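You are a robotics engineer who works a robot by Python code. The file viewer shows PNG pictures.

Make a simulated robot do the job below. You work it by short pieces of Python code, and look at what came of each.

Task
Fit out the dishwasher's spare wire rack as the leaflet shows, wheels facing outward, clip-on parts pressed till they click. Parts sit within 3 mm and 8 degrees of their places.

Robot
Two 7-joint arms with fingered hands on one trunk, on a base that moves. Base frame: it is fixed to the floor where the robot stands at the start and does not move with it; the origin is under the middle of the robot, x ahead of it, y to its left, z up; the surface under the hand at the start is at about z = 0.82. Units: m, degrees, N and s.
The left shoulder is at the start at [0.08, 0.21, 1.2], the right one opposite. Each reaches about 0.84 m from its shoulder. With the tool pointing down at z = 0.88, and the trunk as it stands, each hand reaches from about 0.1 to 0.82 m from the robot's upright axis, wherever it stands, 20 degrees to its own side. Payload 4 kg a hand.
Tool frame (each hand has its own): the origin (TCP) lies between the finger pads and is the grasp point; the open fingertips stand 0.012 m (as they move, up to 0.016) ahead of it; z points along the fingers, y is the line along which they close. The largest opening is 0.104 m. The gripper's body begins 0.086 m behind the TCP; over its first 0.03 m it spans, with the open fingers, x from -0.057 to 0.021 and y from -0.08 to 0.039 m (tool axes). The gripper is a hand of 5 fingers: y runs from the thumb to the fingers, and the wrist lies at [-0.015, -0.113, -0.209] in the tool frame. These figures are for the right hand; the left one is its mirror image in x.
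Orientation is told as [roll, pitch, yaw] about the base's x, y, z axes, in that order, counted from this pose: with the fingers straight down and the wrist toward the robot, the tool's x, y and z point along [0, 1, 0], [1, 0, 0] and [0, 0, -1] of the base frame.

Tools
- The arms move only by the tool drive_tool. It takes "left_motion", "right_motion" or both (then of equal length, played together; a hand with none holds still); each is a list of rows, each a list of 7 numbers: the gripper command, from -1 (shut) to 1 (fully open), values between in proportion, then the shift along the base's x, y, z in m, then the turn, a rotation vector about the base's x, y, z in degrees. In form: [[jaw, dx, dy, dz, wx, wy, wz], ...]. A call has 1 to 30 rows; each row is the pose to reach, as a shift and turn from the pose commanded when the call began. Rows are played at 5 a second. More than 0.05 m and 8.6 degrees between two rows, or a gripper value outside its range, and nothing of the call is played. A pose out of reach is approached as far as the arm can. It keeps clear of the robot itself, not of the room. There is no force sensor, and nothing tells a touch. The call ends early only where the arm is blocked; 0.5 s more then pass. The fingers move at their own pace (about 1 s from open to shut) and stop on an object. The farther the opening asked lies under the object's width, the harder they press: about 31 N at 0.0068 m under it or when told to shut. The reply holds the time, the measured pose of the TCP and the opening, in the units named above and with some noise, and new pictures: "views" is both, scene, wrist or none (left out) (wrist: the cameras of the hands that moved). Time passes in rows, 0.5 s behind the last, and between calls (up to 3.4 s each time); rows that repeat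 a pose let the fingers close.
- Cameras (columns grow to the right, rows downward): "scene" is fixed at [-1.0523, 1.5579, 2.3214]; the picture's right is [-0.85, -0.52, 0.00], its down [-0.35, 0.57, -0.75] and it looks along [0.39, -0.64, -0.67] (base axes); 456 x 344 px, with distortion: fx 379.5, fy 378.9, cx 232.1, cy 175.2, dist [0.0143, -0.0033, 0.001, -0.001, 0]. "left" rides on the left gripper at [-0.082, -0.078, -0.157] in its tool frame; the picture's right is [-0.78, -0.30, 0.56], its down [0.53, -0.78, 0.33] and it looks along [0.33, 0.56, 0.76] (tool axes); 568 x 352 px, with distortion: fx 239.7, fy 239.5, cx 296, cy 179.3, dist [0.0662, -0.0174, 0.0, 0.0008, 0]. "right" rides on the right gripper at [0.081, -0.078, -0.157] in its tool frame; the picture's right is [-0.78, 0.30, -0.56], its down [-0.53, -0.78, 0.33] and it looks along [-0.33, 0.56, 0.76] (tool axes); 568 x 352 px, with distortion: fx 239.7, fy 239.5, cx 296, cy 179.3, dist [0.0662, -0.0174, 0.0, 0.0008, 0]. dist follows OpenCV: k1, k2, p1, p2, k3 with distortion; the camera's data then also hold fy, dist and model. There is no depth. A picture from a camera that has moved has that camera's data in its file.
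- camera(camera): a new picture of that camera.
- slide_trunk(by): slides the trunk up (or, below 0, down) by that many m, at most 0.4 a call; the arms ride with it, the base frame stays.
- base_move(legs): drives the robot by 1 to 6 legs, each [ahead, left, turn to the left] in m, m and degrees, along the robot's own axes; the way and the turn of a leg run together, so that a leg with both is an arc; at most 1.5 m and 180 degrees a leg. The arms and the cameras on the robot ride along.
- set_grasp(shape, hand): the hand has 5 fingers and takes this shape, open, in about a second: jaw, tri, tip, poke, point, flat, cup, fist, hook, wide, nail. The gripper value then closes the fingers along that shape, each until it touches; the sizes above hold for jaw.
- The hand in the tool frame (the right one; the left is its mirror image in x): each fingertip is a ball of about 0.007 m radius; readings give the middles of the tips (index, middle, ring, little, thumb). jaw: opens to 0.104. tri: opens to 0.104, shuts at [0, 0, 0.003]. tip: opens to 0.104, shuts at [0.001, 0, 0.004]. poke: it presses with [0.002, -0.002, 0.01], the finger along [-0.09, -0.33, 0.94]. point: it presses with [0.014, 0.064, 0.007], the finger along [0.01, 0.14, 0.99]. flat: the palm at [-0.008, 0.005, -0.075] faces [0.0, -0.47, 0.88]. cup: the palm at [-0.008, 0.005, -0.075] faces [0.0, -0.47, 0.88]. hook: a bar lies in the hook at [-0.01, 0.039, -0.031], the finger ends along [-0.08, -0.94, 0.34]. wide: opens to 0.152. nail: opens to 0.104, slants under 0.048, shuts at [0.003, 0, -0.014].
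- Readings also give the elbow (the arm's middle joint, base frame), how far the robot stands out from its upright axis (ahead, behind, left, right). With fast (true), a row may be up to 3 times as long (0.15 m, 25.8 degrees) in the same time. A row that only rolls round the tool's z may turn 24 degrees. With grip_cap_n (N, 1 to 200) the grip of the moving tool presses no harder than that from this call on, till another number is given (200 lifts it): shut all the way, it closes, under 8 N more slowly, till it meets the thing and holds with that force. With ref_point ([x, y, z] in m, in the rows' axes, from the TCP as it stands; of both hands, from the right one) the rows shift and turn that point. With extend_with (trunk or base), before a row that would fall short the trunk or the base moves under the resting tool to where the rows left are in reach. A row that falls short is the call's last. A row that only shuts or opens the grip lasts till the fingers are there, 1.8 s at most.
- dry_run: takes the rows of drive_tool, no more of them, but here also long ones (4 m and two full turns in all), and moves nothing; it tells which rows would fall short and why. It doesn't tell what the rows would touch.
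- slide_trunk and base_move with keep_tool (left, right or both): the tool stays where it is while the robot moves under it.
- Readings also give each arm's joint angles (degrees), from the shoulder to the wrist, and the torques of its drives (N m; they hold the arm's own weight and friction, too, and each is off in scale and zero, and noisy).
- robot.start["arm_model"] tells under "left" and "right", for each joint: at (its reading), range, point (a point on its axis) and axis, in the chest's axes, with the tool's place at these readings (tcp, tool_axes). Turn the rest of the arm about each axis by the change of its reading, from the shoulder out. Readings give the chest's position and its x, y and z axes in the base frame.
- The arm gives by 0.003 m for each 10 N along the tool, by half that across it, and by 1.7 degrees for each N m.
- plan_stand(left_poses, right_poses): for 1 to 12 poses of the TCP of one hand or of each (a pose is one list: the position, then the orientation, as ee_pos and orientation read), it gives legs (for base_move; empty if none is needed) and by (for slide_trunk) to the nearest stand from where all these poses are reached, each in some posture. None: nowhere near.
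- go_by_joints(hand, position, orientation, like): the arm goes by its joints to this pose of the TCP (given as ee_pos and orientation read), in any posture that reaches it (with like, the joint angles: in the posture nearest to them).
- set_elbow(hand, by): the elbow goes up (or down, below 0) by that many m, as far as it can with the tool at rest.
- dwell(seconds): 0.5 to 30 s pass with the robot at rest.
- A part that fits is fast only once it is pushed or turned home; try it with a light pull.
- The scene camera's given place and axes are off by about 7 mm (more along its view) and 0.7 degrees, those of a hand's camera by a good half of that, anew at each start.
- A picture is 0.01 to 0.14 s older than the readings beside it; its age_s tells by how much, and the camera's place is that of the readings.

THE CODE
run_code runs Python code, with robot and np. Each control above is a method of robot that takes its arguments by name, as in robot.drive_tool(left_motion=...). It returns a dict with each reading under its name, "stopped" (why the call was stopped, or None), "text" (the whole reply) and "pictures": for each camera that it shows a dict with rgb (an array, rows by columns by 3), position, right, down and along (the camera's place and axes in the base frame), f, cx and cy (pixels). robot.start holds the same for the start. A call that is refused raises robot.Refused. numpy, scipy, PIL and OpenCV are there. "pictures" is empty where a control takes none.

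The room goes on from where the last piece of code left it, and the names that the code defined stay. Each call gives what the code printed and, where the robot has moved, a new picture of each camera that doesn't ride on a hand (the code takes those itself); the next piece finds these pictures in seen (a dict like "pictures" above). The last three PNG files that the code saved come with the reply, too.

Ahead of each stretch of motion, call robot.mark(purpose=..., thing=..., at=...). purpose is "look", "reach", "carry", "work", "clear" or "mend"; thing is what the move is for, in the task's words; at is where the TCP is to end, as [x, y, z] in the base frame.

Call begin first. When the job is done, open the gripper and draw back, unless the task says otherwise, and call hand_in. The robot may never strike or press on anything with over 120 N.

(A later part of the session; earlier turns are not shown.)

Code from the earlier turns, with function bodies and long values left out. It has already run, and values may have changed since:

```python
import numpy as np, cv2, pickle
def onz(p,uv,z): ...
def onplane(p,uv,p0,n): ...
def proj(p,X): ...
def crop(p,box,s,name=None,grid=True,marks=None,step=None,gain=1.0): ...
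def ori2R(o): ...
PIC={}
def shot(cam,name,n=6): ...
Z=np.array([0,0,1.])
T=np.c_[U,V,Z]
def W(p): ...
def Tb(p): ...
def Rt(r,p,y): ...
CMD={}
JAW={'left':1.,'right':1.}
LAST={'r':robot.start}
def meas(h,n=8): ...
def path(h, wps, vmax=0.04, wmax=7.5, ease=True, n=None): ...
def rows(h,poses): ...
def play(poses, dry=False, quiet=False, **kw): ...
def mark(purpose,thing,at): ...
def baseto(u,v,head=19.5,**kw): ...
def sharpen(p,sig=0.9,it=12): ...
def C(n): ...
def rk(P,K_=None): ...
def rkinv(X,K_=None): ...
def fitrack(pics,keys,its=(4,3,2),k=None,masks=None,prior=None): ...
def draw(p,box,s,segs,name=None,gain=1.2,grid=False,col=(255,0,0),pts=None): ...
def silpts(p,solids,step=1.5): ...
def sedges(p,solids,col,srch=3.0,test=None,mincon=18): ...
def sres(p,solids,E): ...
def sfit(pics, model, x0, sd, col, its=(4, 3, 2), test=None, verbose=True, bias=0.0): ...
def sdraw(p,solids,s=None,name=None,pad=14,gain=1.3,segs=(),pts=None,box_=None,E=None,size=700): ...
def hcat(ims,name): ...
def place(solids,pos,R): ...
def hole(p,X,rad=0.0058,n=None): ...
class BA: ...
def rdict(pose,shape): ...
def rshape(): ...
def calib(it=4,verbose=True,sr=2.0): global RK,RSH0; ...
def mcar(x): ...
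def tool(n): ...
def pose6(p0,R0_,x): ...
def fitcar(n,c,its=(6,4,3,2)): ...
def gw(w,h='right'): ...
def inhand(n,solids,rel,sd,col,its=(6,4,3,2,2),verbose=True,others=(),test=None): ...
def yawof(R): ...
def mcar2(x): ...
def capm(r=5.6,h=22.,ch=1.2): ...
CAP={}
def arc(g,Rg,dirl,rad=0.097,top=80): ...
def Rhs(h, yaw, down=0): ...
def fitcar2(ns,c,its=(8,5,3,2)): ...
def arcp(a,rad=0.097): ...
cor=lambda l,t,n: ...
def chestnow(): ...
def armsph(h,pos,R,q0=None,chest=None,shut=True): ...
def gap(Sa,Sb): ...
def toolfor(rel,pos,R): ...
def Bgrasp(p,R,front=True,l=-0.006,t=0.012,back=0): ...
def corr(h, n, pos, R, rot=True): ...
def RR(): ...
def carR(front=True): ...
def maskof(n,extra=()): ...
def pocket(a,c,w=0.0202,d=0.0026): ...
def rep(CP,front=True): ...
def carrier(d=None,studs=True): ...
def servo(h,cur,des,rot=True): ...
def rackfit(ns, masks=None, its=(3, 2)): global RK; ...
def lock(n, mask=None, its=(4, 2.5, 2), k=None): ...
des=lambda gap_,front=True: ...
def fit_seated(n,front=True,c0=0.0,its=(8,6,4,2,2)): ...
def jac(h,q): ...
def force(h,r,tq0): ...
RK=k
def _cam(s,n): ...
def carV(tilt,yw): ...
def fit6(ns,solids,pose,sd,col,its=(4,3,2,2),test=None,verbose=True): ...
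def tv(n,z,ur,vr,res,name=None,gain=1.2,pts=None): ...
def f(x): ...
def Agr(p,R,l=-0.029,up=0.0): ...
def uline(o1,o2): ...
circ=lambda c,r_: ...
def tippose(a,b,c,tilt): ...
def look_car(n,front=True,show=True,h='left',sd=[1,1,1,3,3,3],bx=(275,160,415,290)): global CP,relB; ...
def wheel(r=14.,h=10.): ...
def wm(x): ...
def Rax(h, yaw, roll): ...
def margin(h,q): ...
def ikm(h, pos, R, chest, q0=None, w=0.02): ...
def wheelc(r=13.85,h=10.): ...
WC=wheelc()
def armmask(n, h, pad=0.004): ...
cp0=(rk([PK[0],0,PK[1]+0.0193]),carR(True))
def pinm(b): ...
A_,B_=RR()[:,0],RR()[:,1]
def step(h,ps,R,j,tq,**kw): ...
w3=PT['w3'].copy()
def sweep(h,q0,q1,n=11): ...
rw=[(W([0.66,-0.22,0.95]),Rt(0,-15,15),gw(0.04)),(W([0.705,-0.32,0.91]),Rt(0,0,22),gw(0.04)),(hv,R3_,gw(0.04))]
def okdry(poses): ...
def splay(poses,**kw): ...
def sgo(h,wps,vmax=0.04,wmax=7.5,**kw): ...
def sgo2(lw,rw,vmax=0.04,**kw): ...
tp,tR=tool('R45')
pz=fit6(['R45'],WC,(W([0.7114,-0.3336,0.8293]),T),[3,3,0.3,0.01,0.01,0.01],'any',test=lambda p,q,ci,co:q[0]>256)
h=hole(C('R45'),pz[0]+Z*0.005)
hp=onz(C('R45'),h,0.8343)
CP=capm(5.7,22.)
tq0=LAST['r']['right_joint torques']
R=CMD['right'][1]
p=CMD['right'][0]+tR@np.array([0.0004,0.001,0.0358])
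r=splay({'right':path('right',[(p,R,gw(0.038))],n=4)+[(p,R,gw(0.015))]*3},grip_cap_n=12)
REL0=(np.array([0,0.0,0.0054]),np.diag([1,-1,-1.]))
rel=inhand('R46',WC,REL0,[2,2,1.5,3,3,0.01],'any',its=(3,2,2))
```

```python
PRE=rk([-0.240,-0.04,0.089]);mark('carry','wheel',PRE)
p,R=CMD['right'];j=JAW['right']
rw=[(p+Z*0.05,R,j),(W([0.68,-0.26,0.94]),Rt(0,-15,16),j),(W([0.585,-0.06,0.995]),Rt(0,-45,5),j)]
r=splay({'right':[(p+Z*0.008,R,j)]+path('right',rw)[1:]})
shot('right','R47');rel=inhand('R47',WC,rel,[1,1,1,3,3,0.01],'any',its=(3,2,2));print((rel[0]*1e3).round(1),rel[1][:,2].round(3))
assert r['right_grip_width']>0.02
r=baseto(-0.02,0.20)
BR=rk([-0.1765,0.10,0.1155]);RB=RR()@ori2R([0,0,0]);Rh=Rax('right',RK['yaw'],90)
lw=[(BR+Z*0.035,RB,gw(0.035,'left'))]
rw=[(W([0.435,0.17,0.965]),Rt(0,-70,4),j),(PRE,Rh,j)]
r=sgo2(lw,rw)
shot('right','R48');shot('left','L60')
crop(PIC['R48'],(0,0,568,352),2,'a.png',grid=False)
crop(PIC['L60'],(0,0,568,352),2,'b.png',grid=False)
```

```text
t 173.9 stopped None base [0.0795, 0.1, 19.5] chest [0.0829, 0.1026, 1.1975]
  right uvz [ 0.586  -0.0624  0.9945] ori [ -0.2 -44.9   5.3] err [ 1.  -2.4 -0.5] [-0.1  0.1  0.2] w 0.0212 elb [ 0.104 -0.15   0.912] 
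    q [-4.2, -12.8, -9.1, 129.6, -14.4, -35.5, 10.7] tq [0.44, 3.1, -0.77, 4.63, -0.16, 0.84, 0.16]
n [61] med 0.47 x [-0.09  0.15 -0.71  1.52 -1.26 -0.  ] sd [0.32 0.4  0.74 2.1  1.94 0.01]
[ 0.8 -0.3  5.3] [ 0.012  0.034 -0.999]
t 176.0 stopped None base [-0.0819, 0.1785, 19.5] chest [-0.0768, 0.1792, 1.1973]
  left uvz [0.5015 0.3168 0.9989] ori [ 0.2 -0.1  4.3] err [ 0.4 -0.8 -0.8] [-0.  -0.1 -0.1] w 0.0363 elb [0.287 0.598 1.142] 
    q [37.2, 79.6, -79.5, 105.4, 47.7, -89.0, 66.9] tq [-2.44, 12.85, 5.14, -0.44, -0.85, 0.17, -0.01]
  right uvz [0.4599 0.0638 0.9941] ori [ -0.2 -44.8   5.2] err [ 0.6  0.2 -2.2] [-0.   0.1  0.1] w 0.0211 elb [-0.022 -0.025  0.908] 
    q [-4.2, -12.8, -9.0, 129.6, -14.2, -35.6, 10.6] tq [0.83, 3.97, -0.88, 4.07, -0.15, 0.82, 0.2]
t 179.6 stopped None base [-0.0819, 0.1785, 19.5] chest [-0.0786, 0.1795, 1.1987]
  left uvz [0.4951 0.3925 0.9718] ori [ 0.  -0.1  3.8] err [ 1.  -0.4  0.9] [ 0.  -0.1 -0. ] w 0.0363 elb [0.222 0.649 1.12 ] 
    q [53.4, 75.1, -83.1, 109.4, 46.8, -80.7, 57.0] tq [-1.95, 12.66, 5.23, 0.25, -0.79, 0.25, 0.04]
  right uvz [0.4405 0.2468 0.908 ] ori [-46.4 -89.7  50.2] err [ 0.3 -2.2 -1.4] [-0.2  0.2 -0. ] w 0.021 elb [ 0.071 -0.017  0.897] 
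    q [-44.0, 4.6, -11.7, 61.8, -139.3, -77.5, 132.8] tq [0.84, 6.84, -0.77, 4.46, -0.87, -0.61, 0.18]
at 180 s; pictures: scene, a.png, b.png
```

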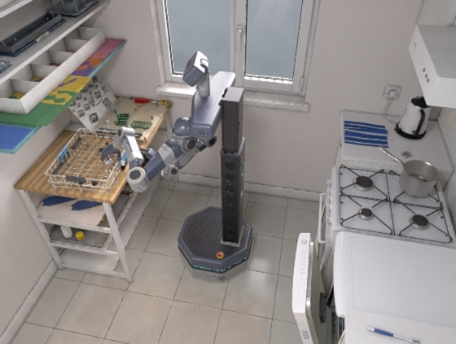

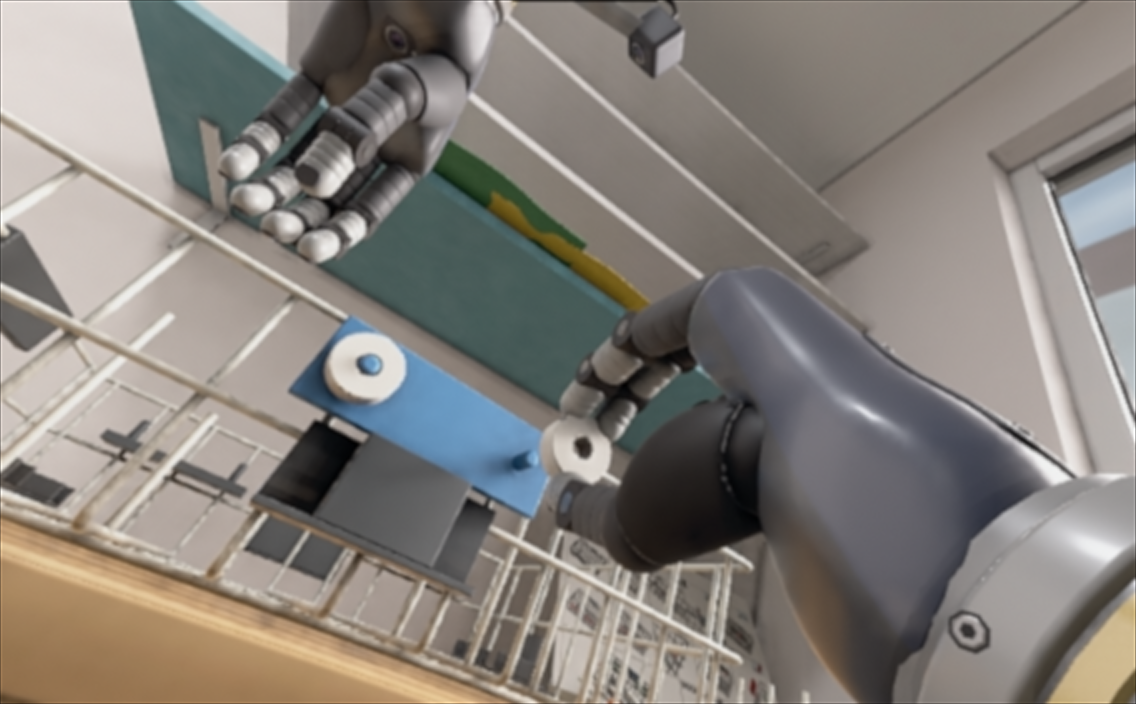

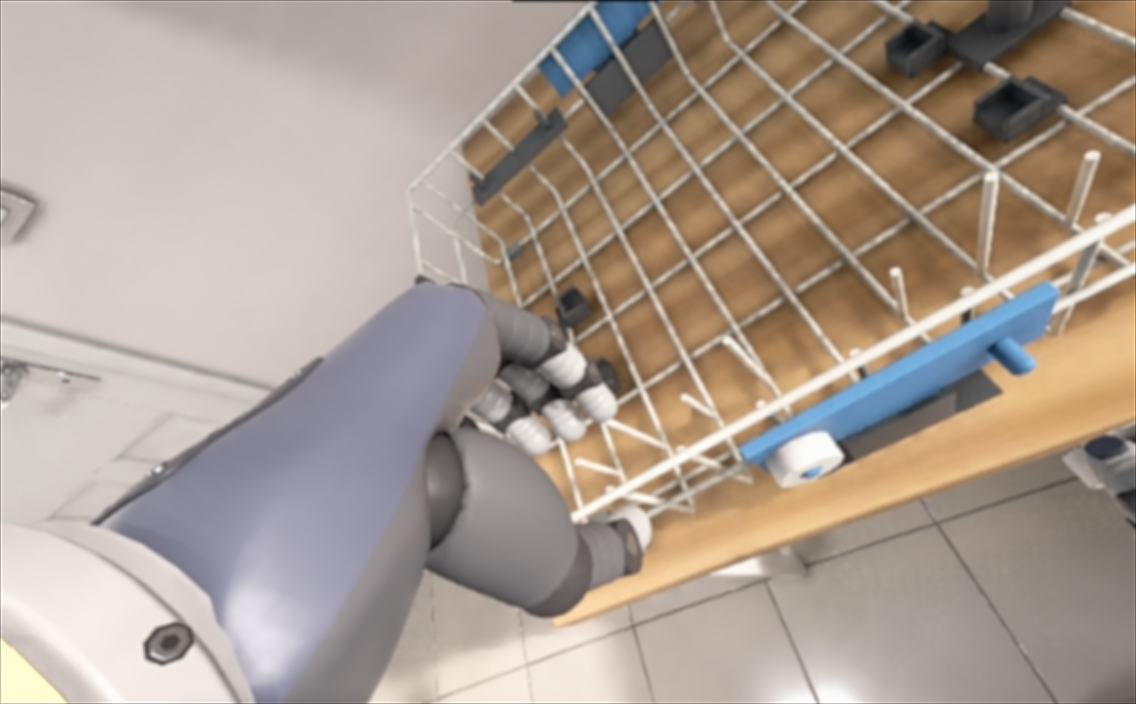

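```python
mL=maskof('L60',armmask('L60','right'));mR=maskof('R48',armmask('R48','left'))
k=fitrack([C('L60')],['u','v','yaw'],(5,3,2),RK,[mL]);k2=fitrack([C('R48')],['u','v','yaw'],(5,3,2),RK,[mR])
lock('L60',mL);lock('R48',mR)
rel=inhand('R48',WC,rel,[1,1,0.3,2,2,0.01],'any',its=(3,2,2));wp=LAST['pose'];print((rel[0]*1e3).round(1),rel[1][:,2].round(3))
print('wheel',rkinv(wp[0])*1e3,RR().T@wp[1][:,2])
h=hole(C('R48'),wp[0]+wp[1][:,2]*0.005,0.0065,wp[1][:,2]);print(h,rkinv(onplane(C('R48'),h,wp[0]+wp[1][:,2]*0.005,wp[1][:,2]))*1e3)
cp=fit6(['R48','L60'],carrier(None,False),cp0,[1.5,1.5,1.5,1,1,1],'blue',its=(4,3,2,2))
print(rkinv(cp[0])*1e3,(RR().T@cp[1]).round(3))
pt=rk([-0.2006,-0.04,0.089])
hcat([draw(sharpen(C('R48')),(245,205,310,250),12,[],pts=[pt],grid=True),draw(sharpen(C('L60')),(485,155,535,200),12,[],pts=[pt],grid=True)],'a.png')
print(proj(C('R48'),pt),proj(C('L60'),pt))
```

```text
n [645] med 0.139 {'u': 0.6765, 'v': 0.3064, 'yaw': 3.9183}
n [125] med 0.432 {'u': 0.6781, 'v': 0.3069, 'yaw': 3.6624}
lock L60 647 med 0.09 [-0.2 -1.1 -0. ] [ 0.04 -0.15 -0.08]
lock R48 218 med 0.24 [-1.2 -2.6 -3. ] [-0.11  0.18  0.13]
n [63] med 0.26 x [-0.9   0.35  0.09 -0.63 -0.42 -0.  ] sd [0.17 0.2  0.28 1.56 1.41 0.01]
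[-0.1 -0.7  5.2] [ 0.004  0.023 -1.   ]
wheel [-235.90381284  -42.03120959   86.12306751] [-9.99606739e-01  2.75944108e-04  2.80408741e-02]
(np.float64(291.20404566586944), np.float64(222.4845728026972)) [-240.87123934  -42.05523069   87.35461348]
n [165, 187] med 0.21 x [-0.94 -2.5  -0.84  0.87  0.71  0.87] sd [0.07 0.07 0.05 0.15 0.07 0.1 ]
[-184.72000416    0.93595286   89.26762607] [[ 0.012 -0.015 -1.   ]
 [-1.     0.015 -0.012]
 [ 0.015  1.    -0.015]]
[266.23688409 228.23810757] [514.53777095 185.80419761]
at 180 s; pictures: a.png
```

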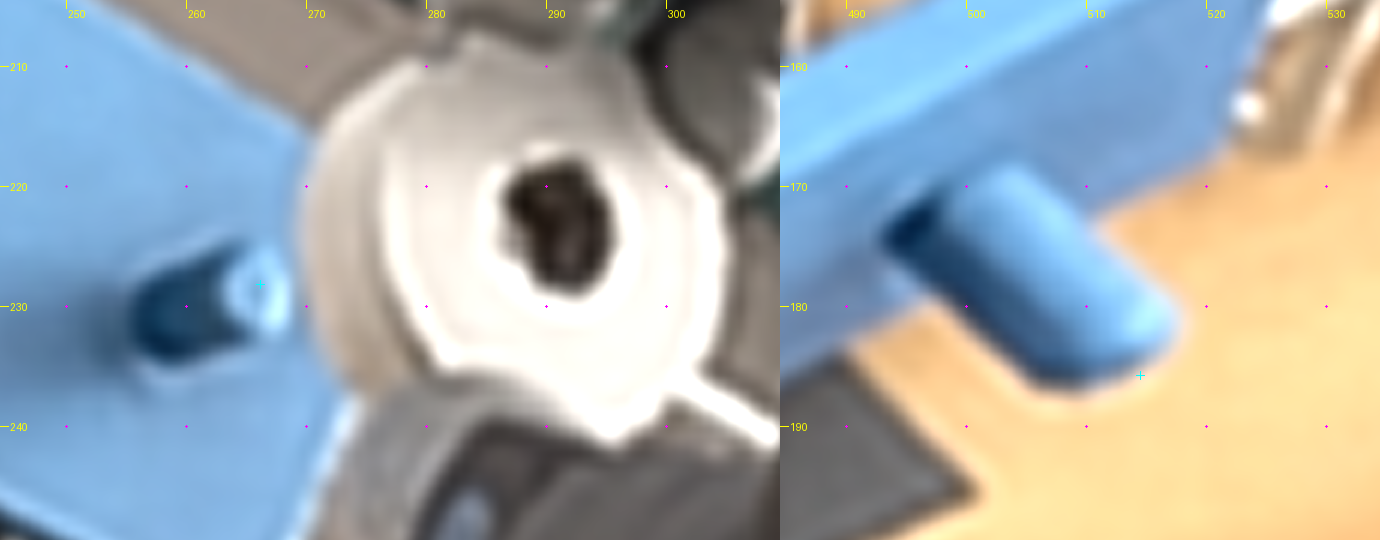

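```python
tl,tlR=tool('L60');print(rkinv(tl)*1e3)
pl=CMD['left'][0]+(rk([-0.1755,0.10,0.113])-tl);Rl=CMD['left'][1]
p0=CMD['right'][0]+RR()@np.array([0.0262,0.0024,0.0015]);Rr=CMD['right'][1];j=JAW['right']
mark('carry','wheel',p0+A_*0.016)
L=path('left',[(pl,Rl,gw(0.022,'left'))],n=4)+[(pl,Rl,-1.)]*3
r=play({'left':L,'right':path('right',[(p0,Rr,j)],n=7)},grip_cap_n=12,quiet=True)
tq0=r['right_joint torques'];tql=r['left_joint torques']
r=step('right',[p0+A_*d for d in(0.002,0.005,0.008,0.011)],Rr,j,tq0)
shot('right','R49');shot('left','L61')
hcat([crop(sharpen(C('R49')),(235,185,335,275),7),crop(sharpen(C('L61')),(458,140,568,230),7)],'a.png')
```

```text
[-176.91942662  100.26416495  149.60027632]
cmd [-202.8  -37.6   90.5] act [-203.9  -37.9   89.2] F [-0.3  0.7  0.4] w 0.021 0.0008 None
at 183 s; pictures: scene, a.png
```

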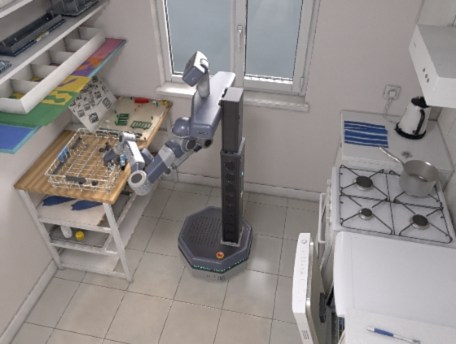

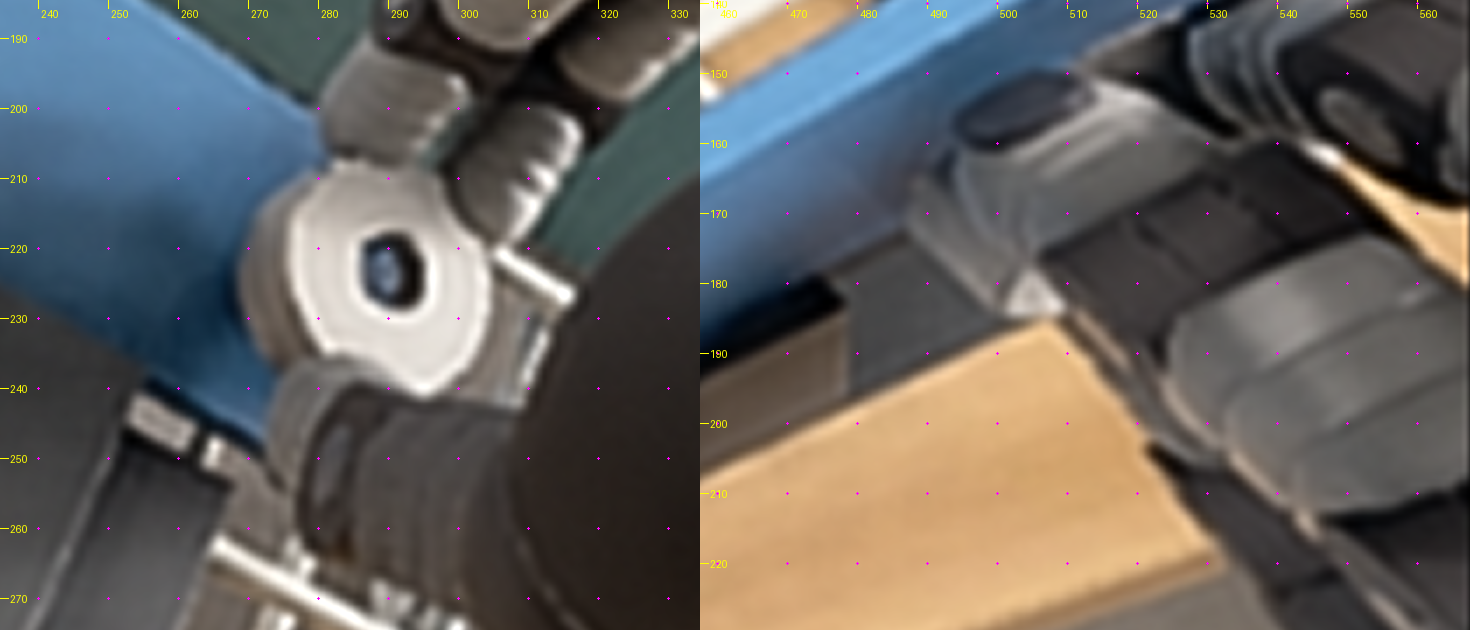

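```python
mark('work','wheel',p0+A_*0.018)
r=step('right',[p0+A_*d for d in(0.015,0.019,0.022,0.0245)],Rr,j,tq0);print(force('left',r,tql))
shot('right','R50');shot('left','L62')
r=step('right',[p0+A_*d for d in(0.019,0.014,0.010)],Rr,j,tq0);print(force('left',r,tql))
shot('right','R51');shot('left','L63')
hcat([crop(sharpen(C(n)),(235,185,335,275),5) for n in('R49','R50','R51')],'a.png')
```

```text
cmd [-189.3  -37.6   90.5] act [-194.7  -37.3   89. ] F [-12.5  -1.3   0.2] w 0.0216 0.0004 None
[ 3.5  0.3 -3.5]
cmd [-203.8  -37.6   90.5] act [-203.4  -38.    88.7] F [-0.1  0.1  0.1] w 0.0215 0.0004 None
[ 1.7 -0.3 -2.1]
at 185 s; pictures: scene, a.png
```

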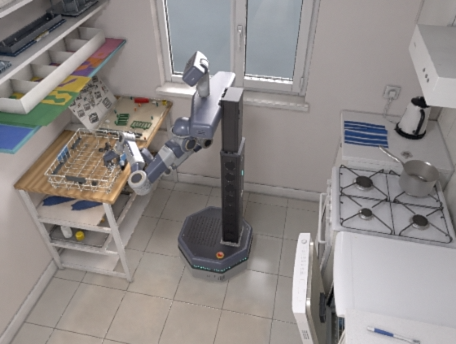

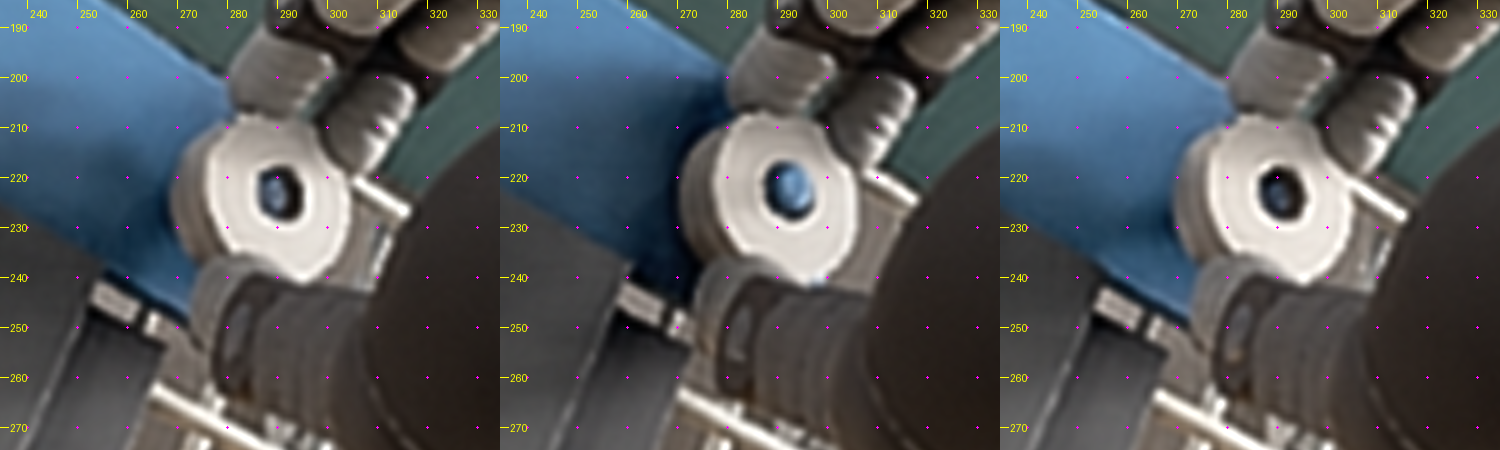

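```python
mark('work','wheel',p0+A_*0.018)
r=step('right',[p0+A_*d for d in(0.004,-0.003)],Rr,j,tq0)
shot('right','R52')
r=step('right',[p0+A_*d for d in(0.002,0.007,0.012,0.017,0.022,0.026,0.029)],Rr,j,tq0,grip_cap_n=16);print(force('left',r,tql))
shot('right','R53');shot('left','L64')
hcat([crop(sharpen(C(n)),(235,185,335,275),5) for n in('R52','R53','R39')],'a.png')
hcat([crop(sharpen(C(n)),(400,100,568,260),4) for n in('L62','L64')],'b.png')
```

```text
cmd [-216.8  -37.6   90.5] act [-217.   -37.2   90.5] F [-0.  -0.1  0.1] w 0.0215 0.0004 None
cmd [-184.8  -37.6   90.5] act [-191.6  -36.8   89.2] F [-15.3  -0.8  -0.6] w 0.0204 0.0003 None
[ 8.2 -1.8 -4.2]
at 188 s; pictures: scene, a.png, b.png
```

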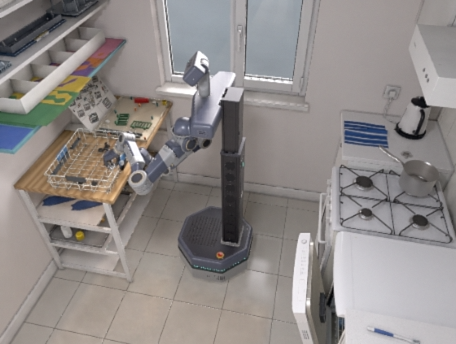

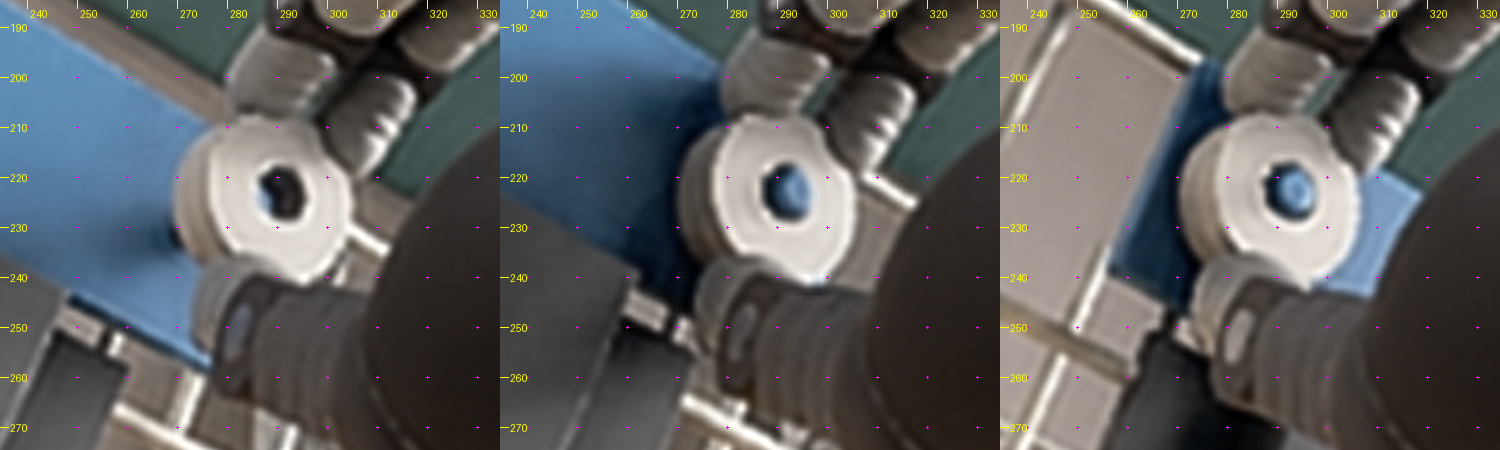

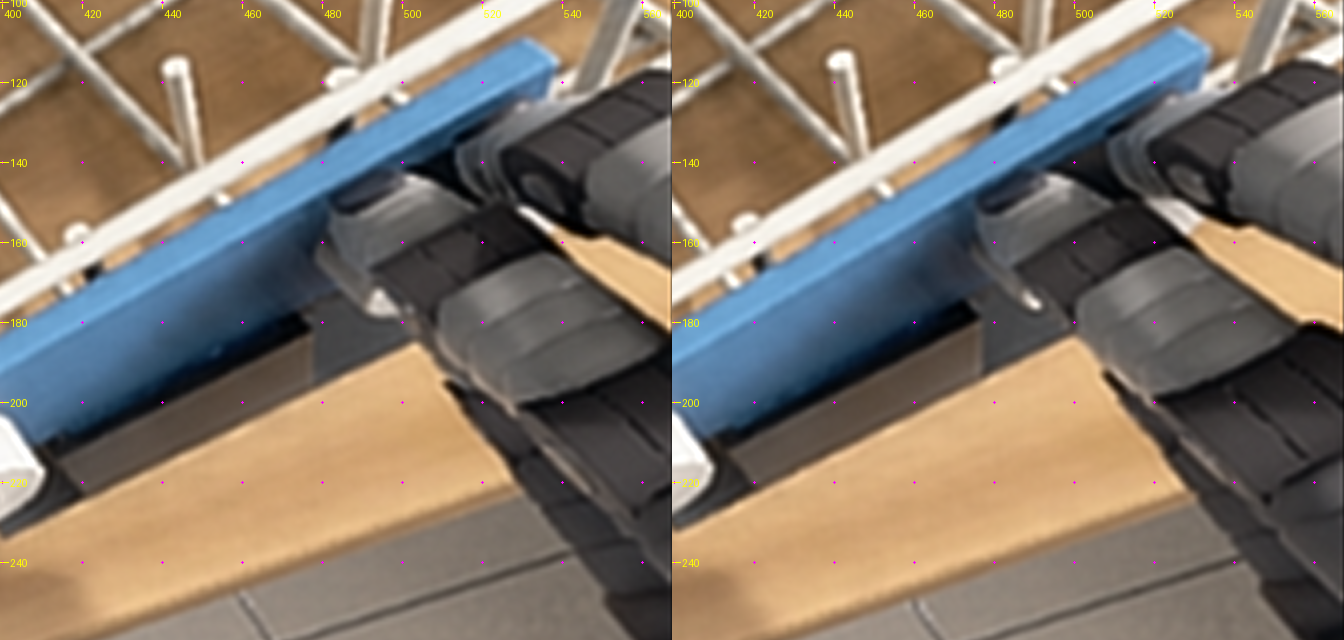

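```python
r=step('right',[p0+A_*d for d in(0.023,0.017,0.0125)],Rr,j,tq0);print(force('left',r,tql))
shot('right','R54');shot('left','L65')
hcat([crop(sharpen(C(n)),(235,185,335,275),5) for n in('R53','R54','R41')],'a.png')
hcat([crop(sharpen(C(n)),(400,100,568,260),4) for n in('L64','L65')],'b.png')
```

```text
cmd [-201.3  -37.6   90.5] act [-201.7  -38.6   89.6] F [ 0.1 -0.5 -0.3] w 0.0201 0.0003 None
[ 5.7 -2.1 -2.7]
at 189 s; pictures: scene, a.png, b.png
```

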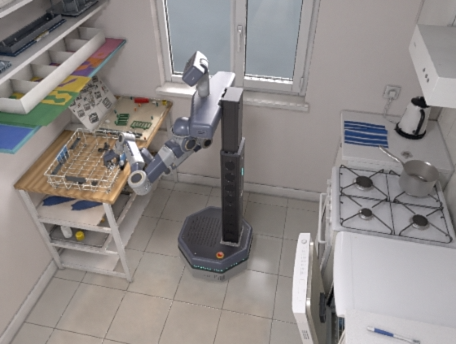

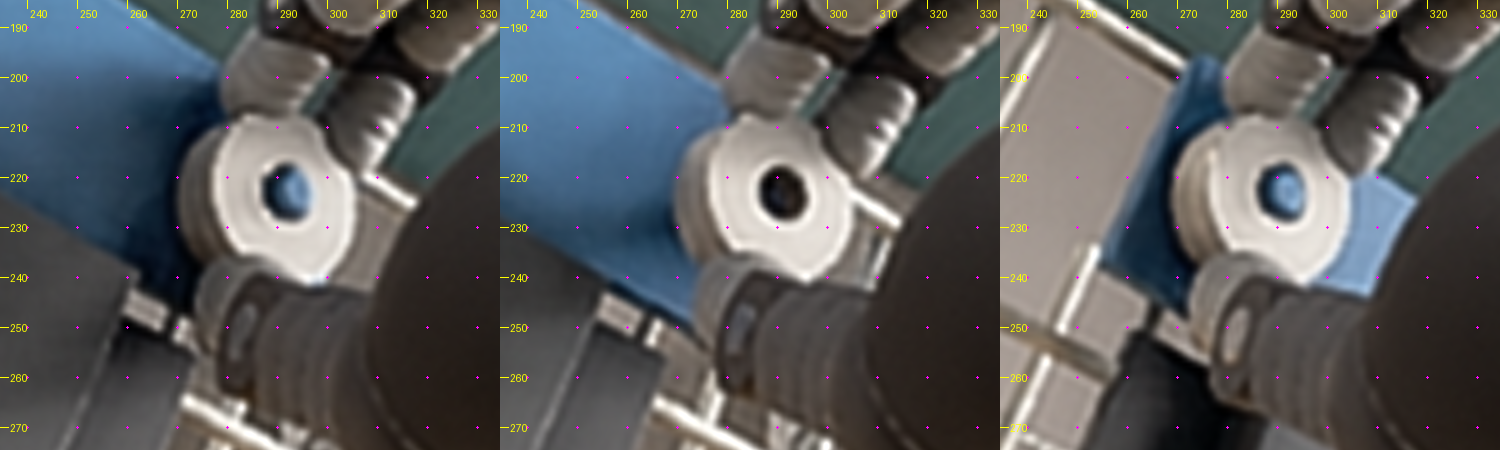

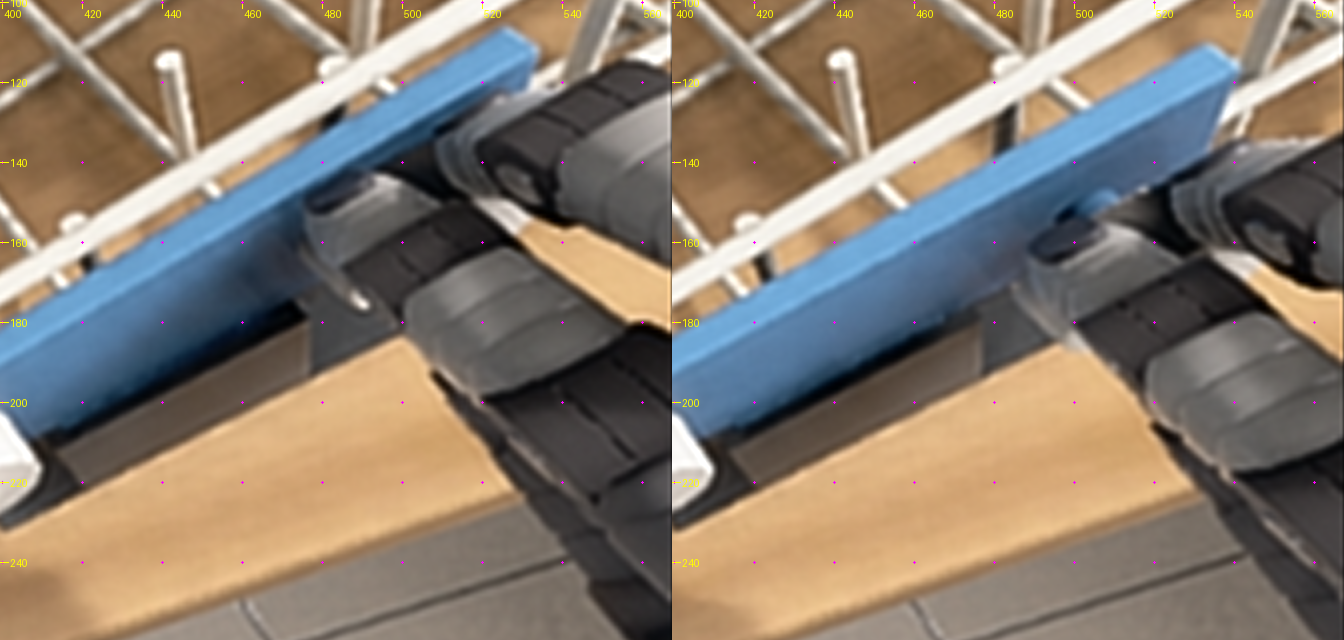

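```python
mark('work','wheel',p0+A_*0.018)
P=lambda d:p0+A_*d
seq=[(P(0.016),j),(P(0.019),j),(P(0.019),gw(0.028)),(P(0.017),gw(0.032)),(P(0.008),gw(0.032)),(P(0.002),gw(0.025)),(P(0.002),gw(0.003)),(P(0.002),gw(0.003))]
r=play({'right':[(p,Rr,jj) for p,jj in seq]},grip_cap_n=16)
print(r['right_fingertips'])
shot('right','R55');shot('left','L66')
hcat([crop(sharpen(C('R55')),(235,185,335,275),7),crop(sharpen(C('L66')),(438,110,568,230),5)],'a.png')
```

```text
t 191.9 stopped None base [-0.0818, 0.1785, 19.5] chest [-0.0752, 0.1805, 1.1988]
  right uvz [0.4679 0.251  0.9096] ori [-35.9 -89.8  39.9] err [-0.2 -2.3 -1.3] [-0.1  0.2  0.2] w 0.0024 elb [ 0.087 -0.004  0.9  ] 
    q [-40.8, 8.3, -12.3, 58.4, -140.1, -75.6, 134.9] tq [0.48, 8.34, -1.22, 4.16, -0.87, -0.73, 0.2]
[[0.0089, 0.0087, 0.0047], [-0.0092, 0.0074, 0.0032], [-0.0248, -0.0066, -0.0552], [-0.0361, -0.0078, -0.0619], [0.0008, -0.0089, 0.0024]]
at 192 s; pictures: scene, a.png
```

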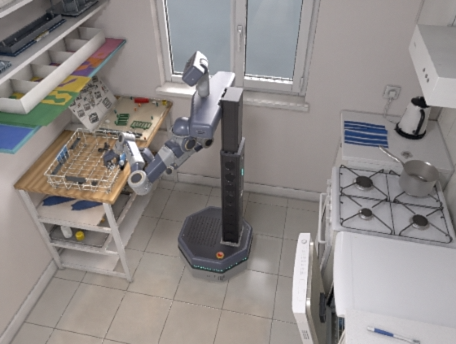

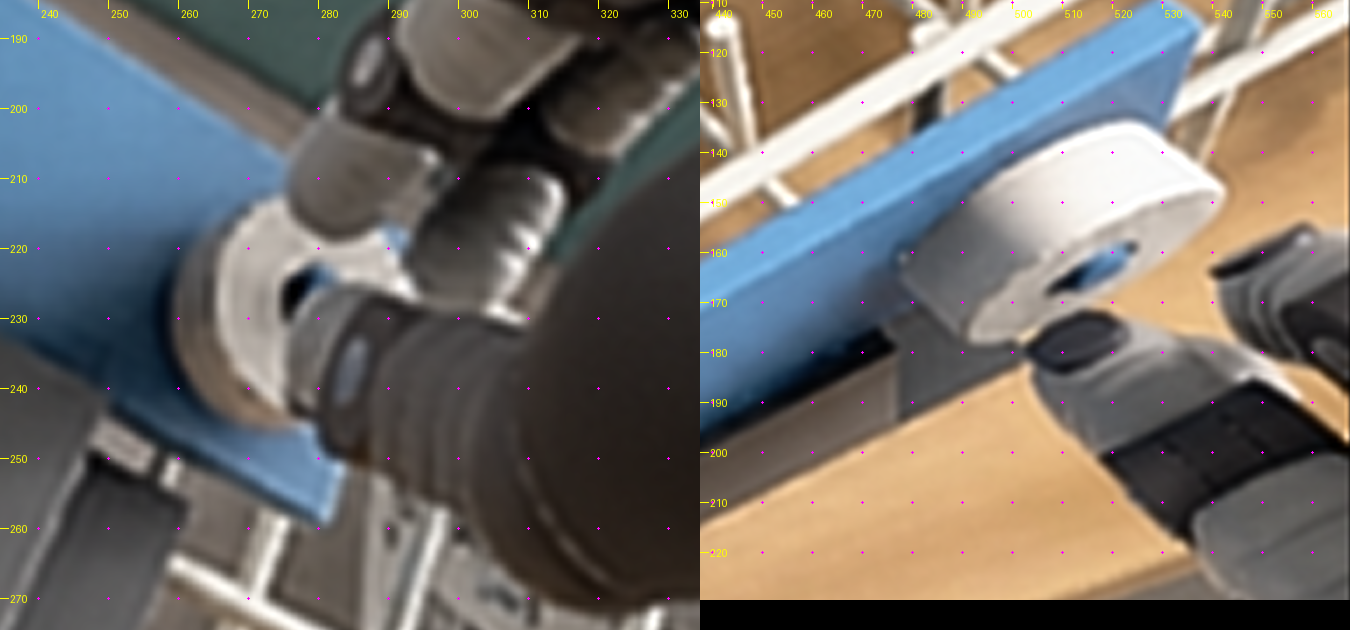

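```python
jj=JAW['right'];P2=lambda d:p0+A_*d-Z*0.0015+B_*0.0005
r=step('right',[P2(d) for d in(0.006,0.010,0.014,0.017)],Rr,jj,tq0);print(force('left',r,tql))
shot('right','R56');shot('left','L67')
hcat([crop(sharpen(C('R56')),(235,185,335,275),7),crop(sharpen(C('L67')),(438,110,568,230),5)],'a.png')
```

```text
cmd [-196.8  -37.1   89. ] act [-202.7  -36.    89.2] F [-10.5   0.2   0.8] w 0.0027 0.0003 None
[ 9.5 -2.3 -4.3]
at 193 s; pictures: scene, a.png
```

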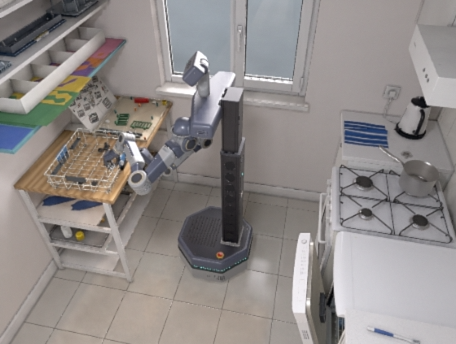

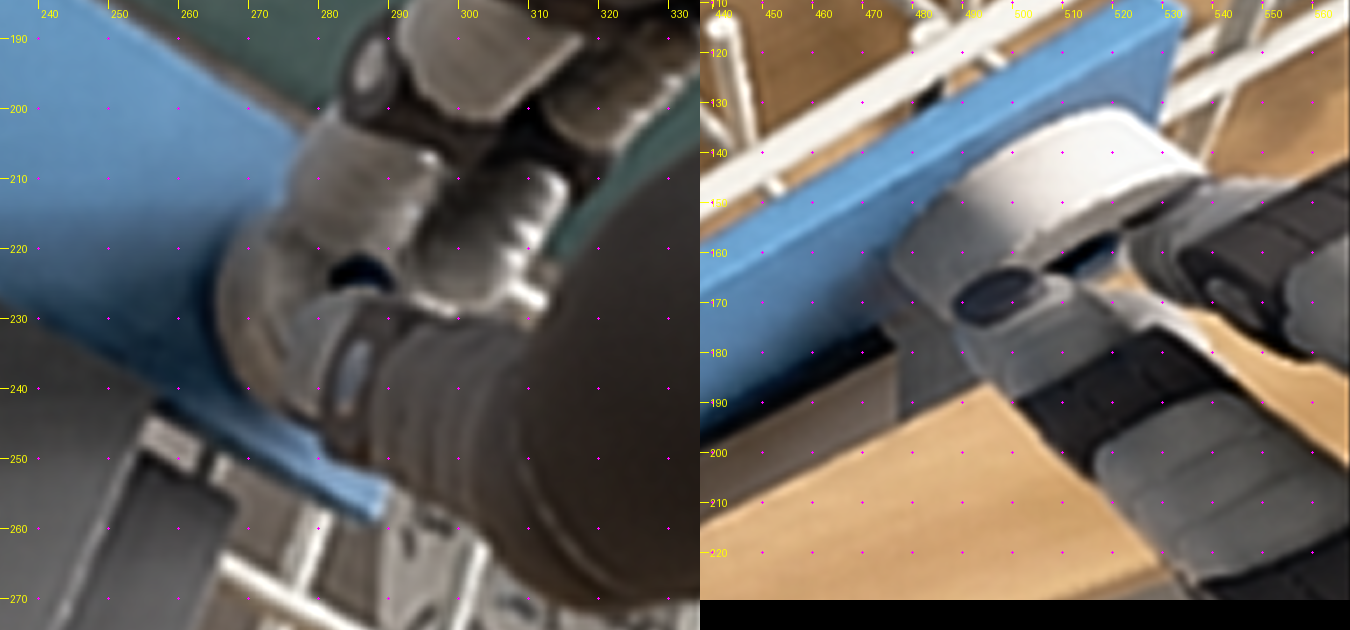

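```python
pl,Rl=CMD['left']
r=play({'right':[(P2(d),Rr,jj) for d in(0.020,0.023)],'left':[(pl-A_*d,Rl,-1.) for d in(0.0015,0.003)]},quiet=True,grip_cap_n=20)
print(force('right',r,tq0),force('left',r,tql),rkinv(meas('right',4)[0])*1e3)
shot('right','R57');shot('left','L68')
r=play({'right':[(P2(d),Rr,jj) for d in(0.016,0.008,0.003)]+[(P(0.002),Rr,gw(0.02)),(P(0.002),Rr,gw(0.036))],'left':[(pl-A_*d,Rl,-1.) for d in(0.003,0.002)]},quiet=True)
shot('right','R58');shot('left','L69')
hcat([crop(sharpen(C(n)),(438,110,568,230),4) for n in('L66','L68','L69')],'a.png')
hcat([crop(sharpen(C(n)),(235,185,335,275),6) for n in('R57','R58')],'b.png')
```

```text
[-17.7  -2.2   0.3] [15.1 -1.6 -7.1] [-201.30133684  -36.25473992   89.36169987]
at 196 s; pictures: scene, a.png, b.png
```

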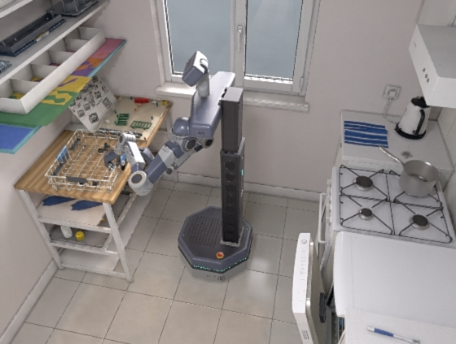

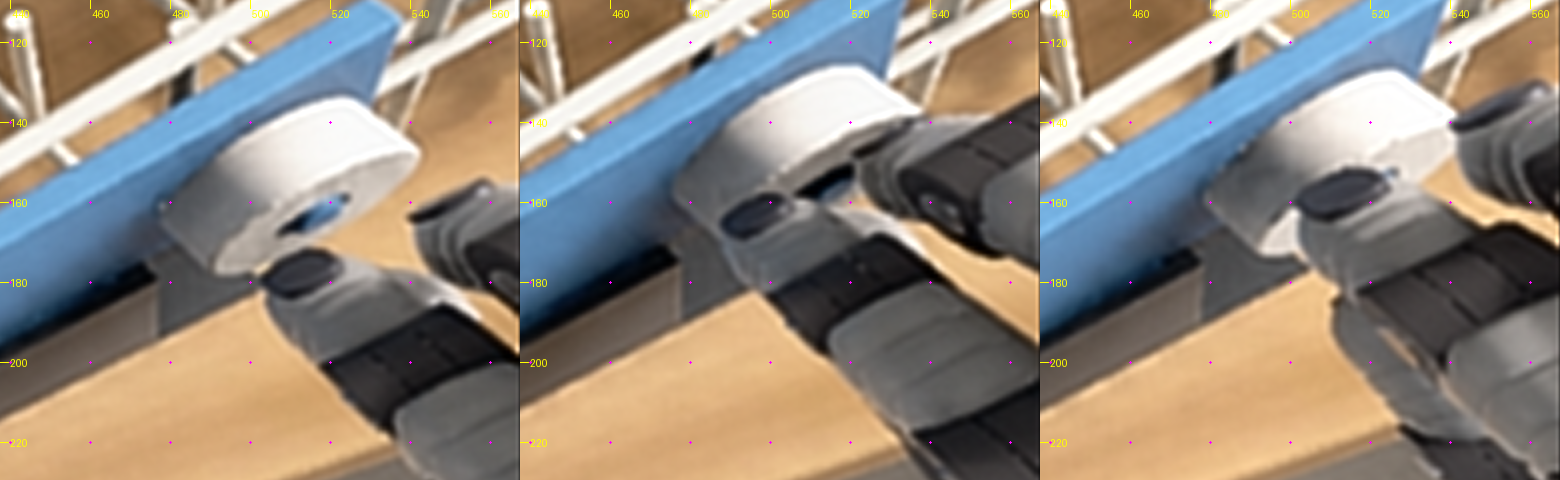

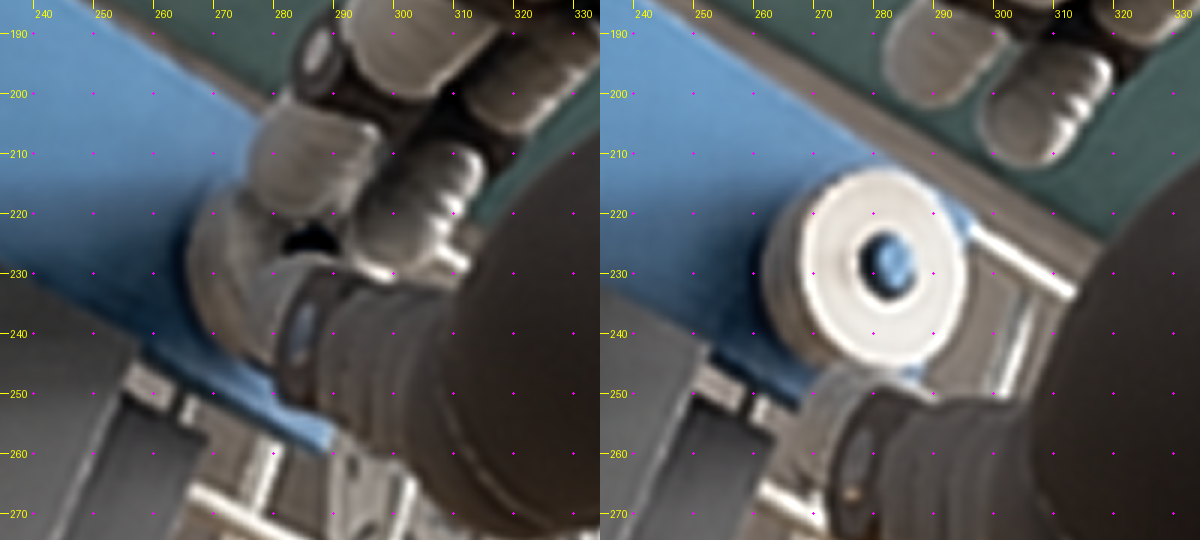

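```python
r2=inhand('R58',WC,(np.array([0,0,0.019]),np.diag([1,-1,-1.])),[2,2,2,2,2,0.01],'any',its=(4,3,2,2));print(r2[0]*1e3)
sdraw(sharpen(C('R58')),place(WC,*LAST['pose']),name='b.png')
tp,tR=tool('R58');pg=CMD['right'][0]+tR@(r2[0]-np.array([0,-0.0003,0.0062]));print(rkinv(pg)*1e3)
r=play({'right':[(CMD['right'][0]*0.5+pg*0.5,Rr,gw(0.036)),(pg,Rr,gw(0.036)),(pg,Rr,gw(0.015)),(pg,Rr,gw(0.015))]},quiet=True,grip_cap_n=12)
shot('right','R59');shot('left','L70');tq1=r['right_joint torques']
r=step('right',[pg-A_*d for d in(0.003,0.0055)],Rr,gw(0.015),tq1)
shot('right','R60');shot('left','L71')
hcat([crop(sharpen(C(n)),(235,185,335,275),6) for n in('R59','R60')],'a.png')
```

```text
n [64] med 0.17 x [-1.31  1.51 -0.63 -0.73 -0.93 -0.  ] sd [0.42 0.39 0.91 1.64 1.63 0.01]
[-1.3098875  -1.5125196  19.63082268]
[-198.37018069  -38.87964466   89.24482278]
cmd [-203.9  -38.9   89.2] act [-205.2  -39.1   88.6] F [ 0.3 -0.4 -0.8] w 0.0207 0.0 None
at 199 s; pictures: scene, b.png, a.png
```

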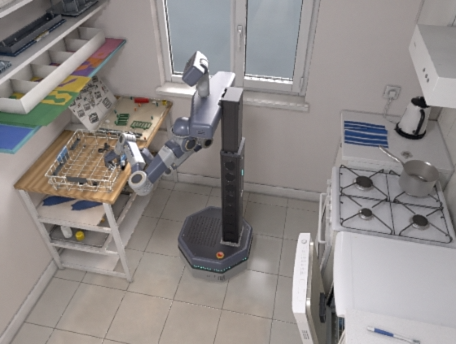

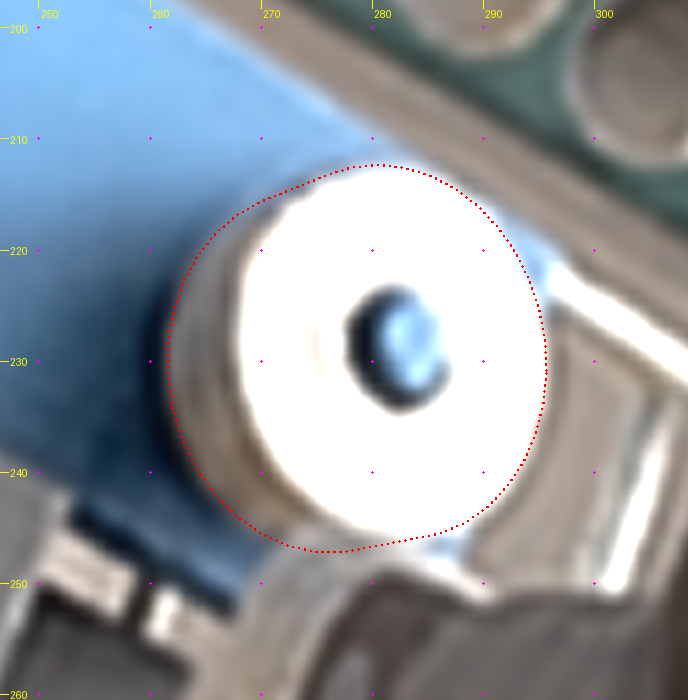

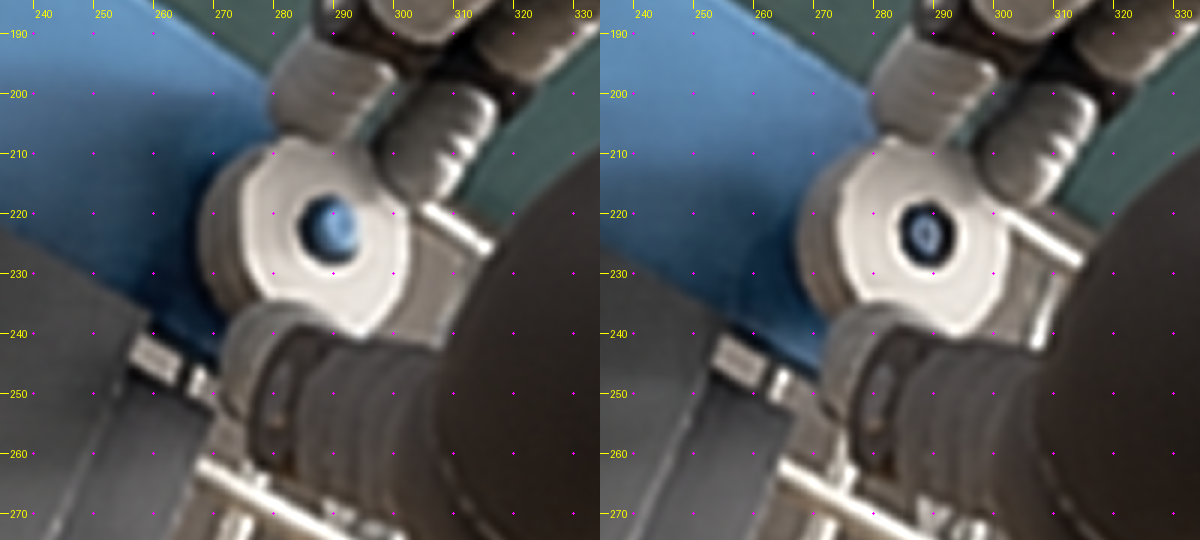

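```python
hcat([crop(sharpen(C(n)),(468,105,558,195),5.5,gain=0.95) for n in('L66','L67','L68')],'a.png')
hcat([crop(sharpen(C(n)),(468,105,558,195),5.5,gain=0.95) for n in('L69','L70','L71')],'b.png')
hcat([crop(sharpen(C(n)),(140,140,300,270),4.5,gain=0.95) for n in('R55','R58')],'c.png')
```

```text
at 199 s; pictures: a.png, b.png, c.png
```

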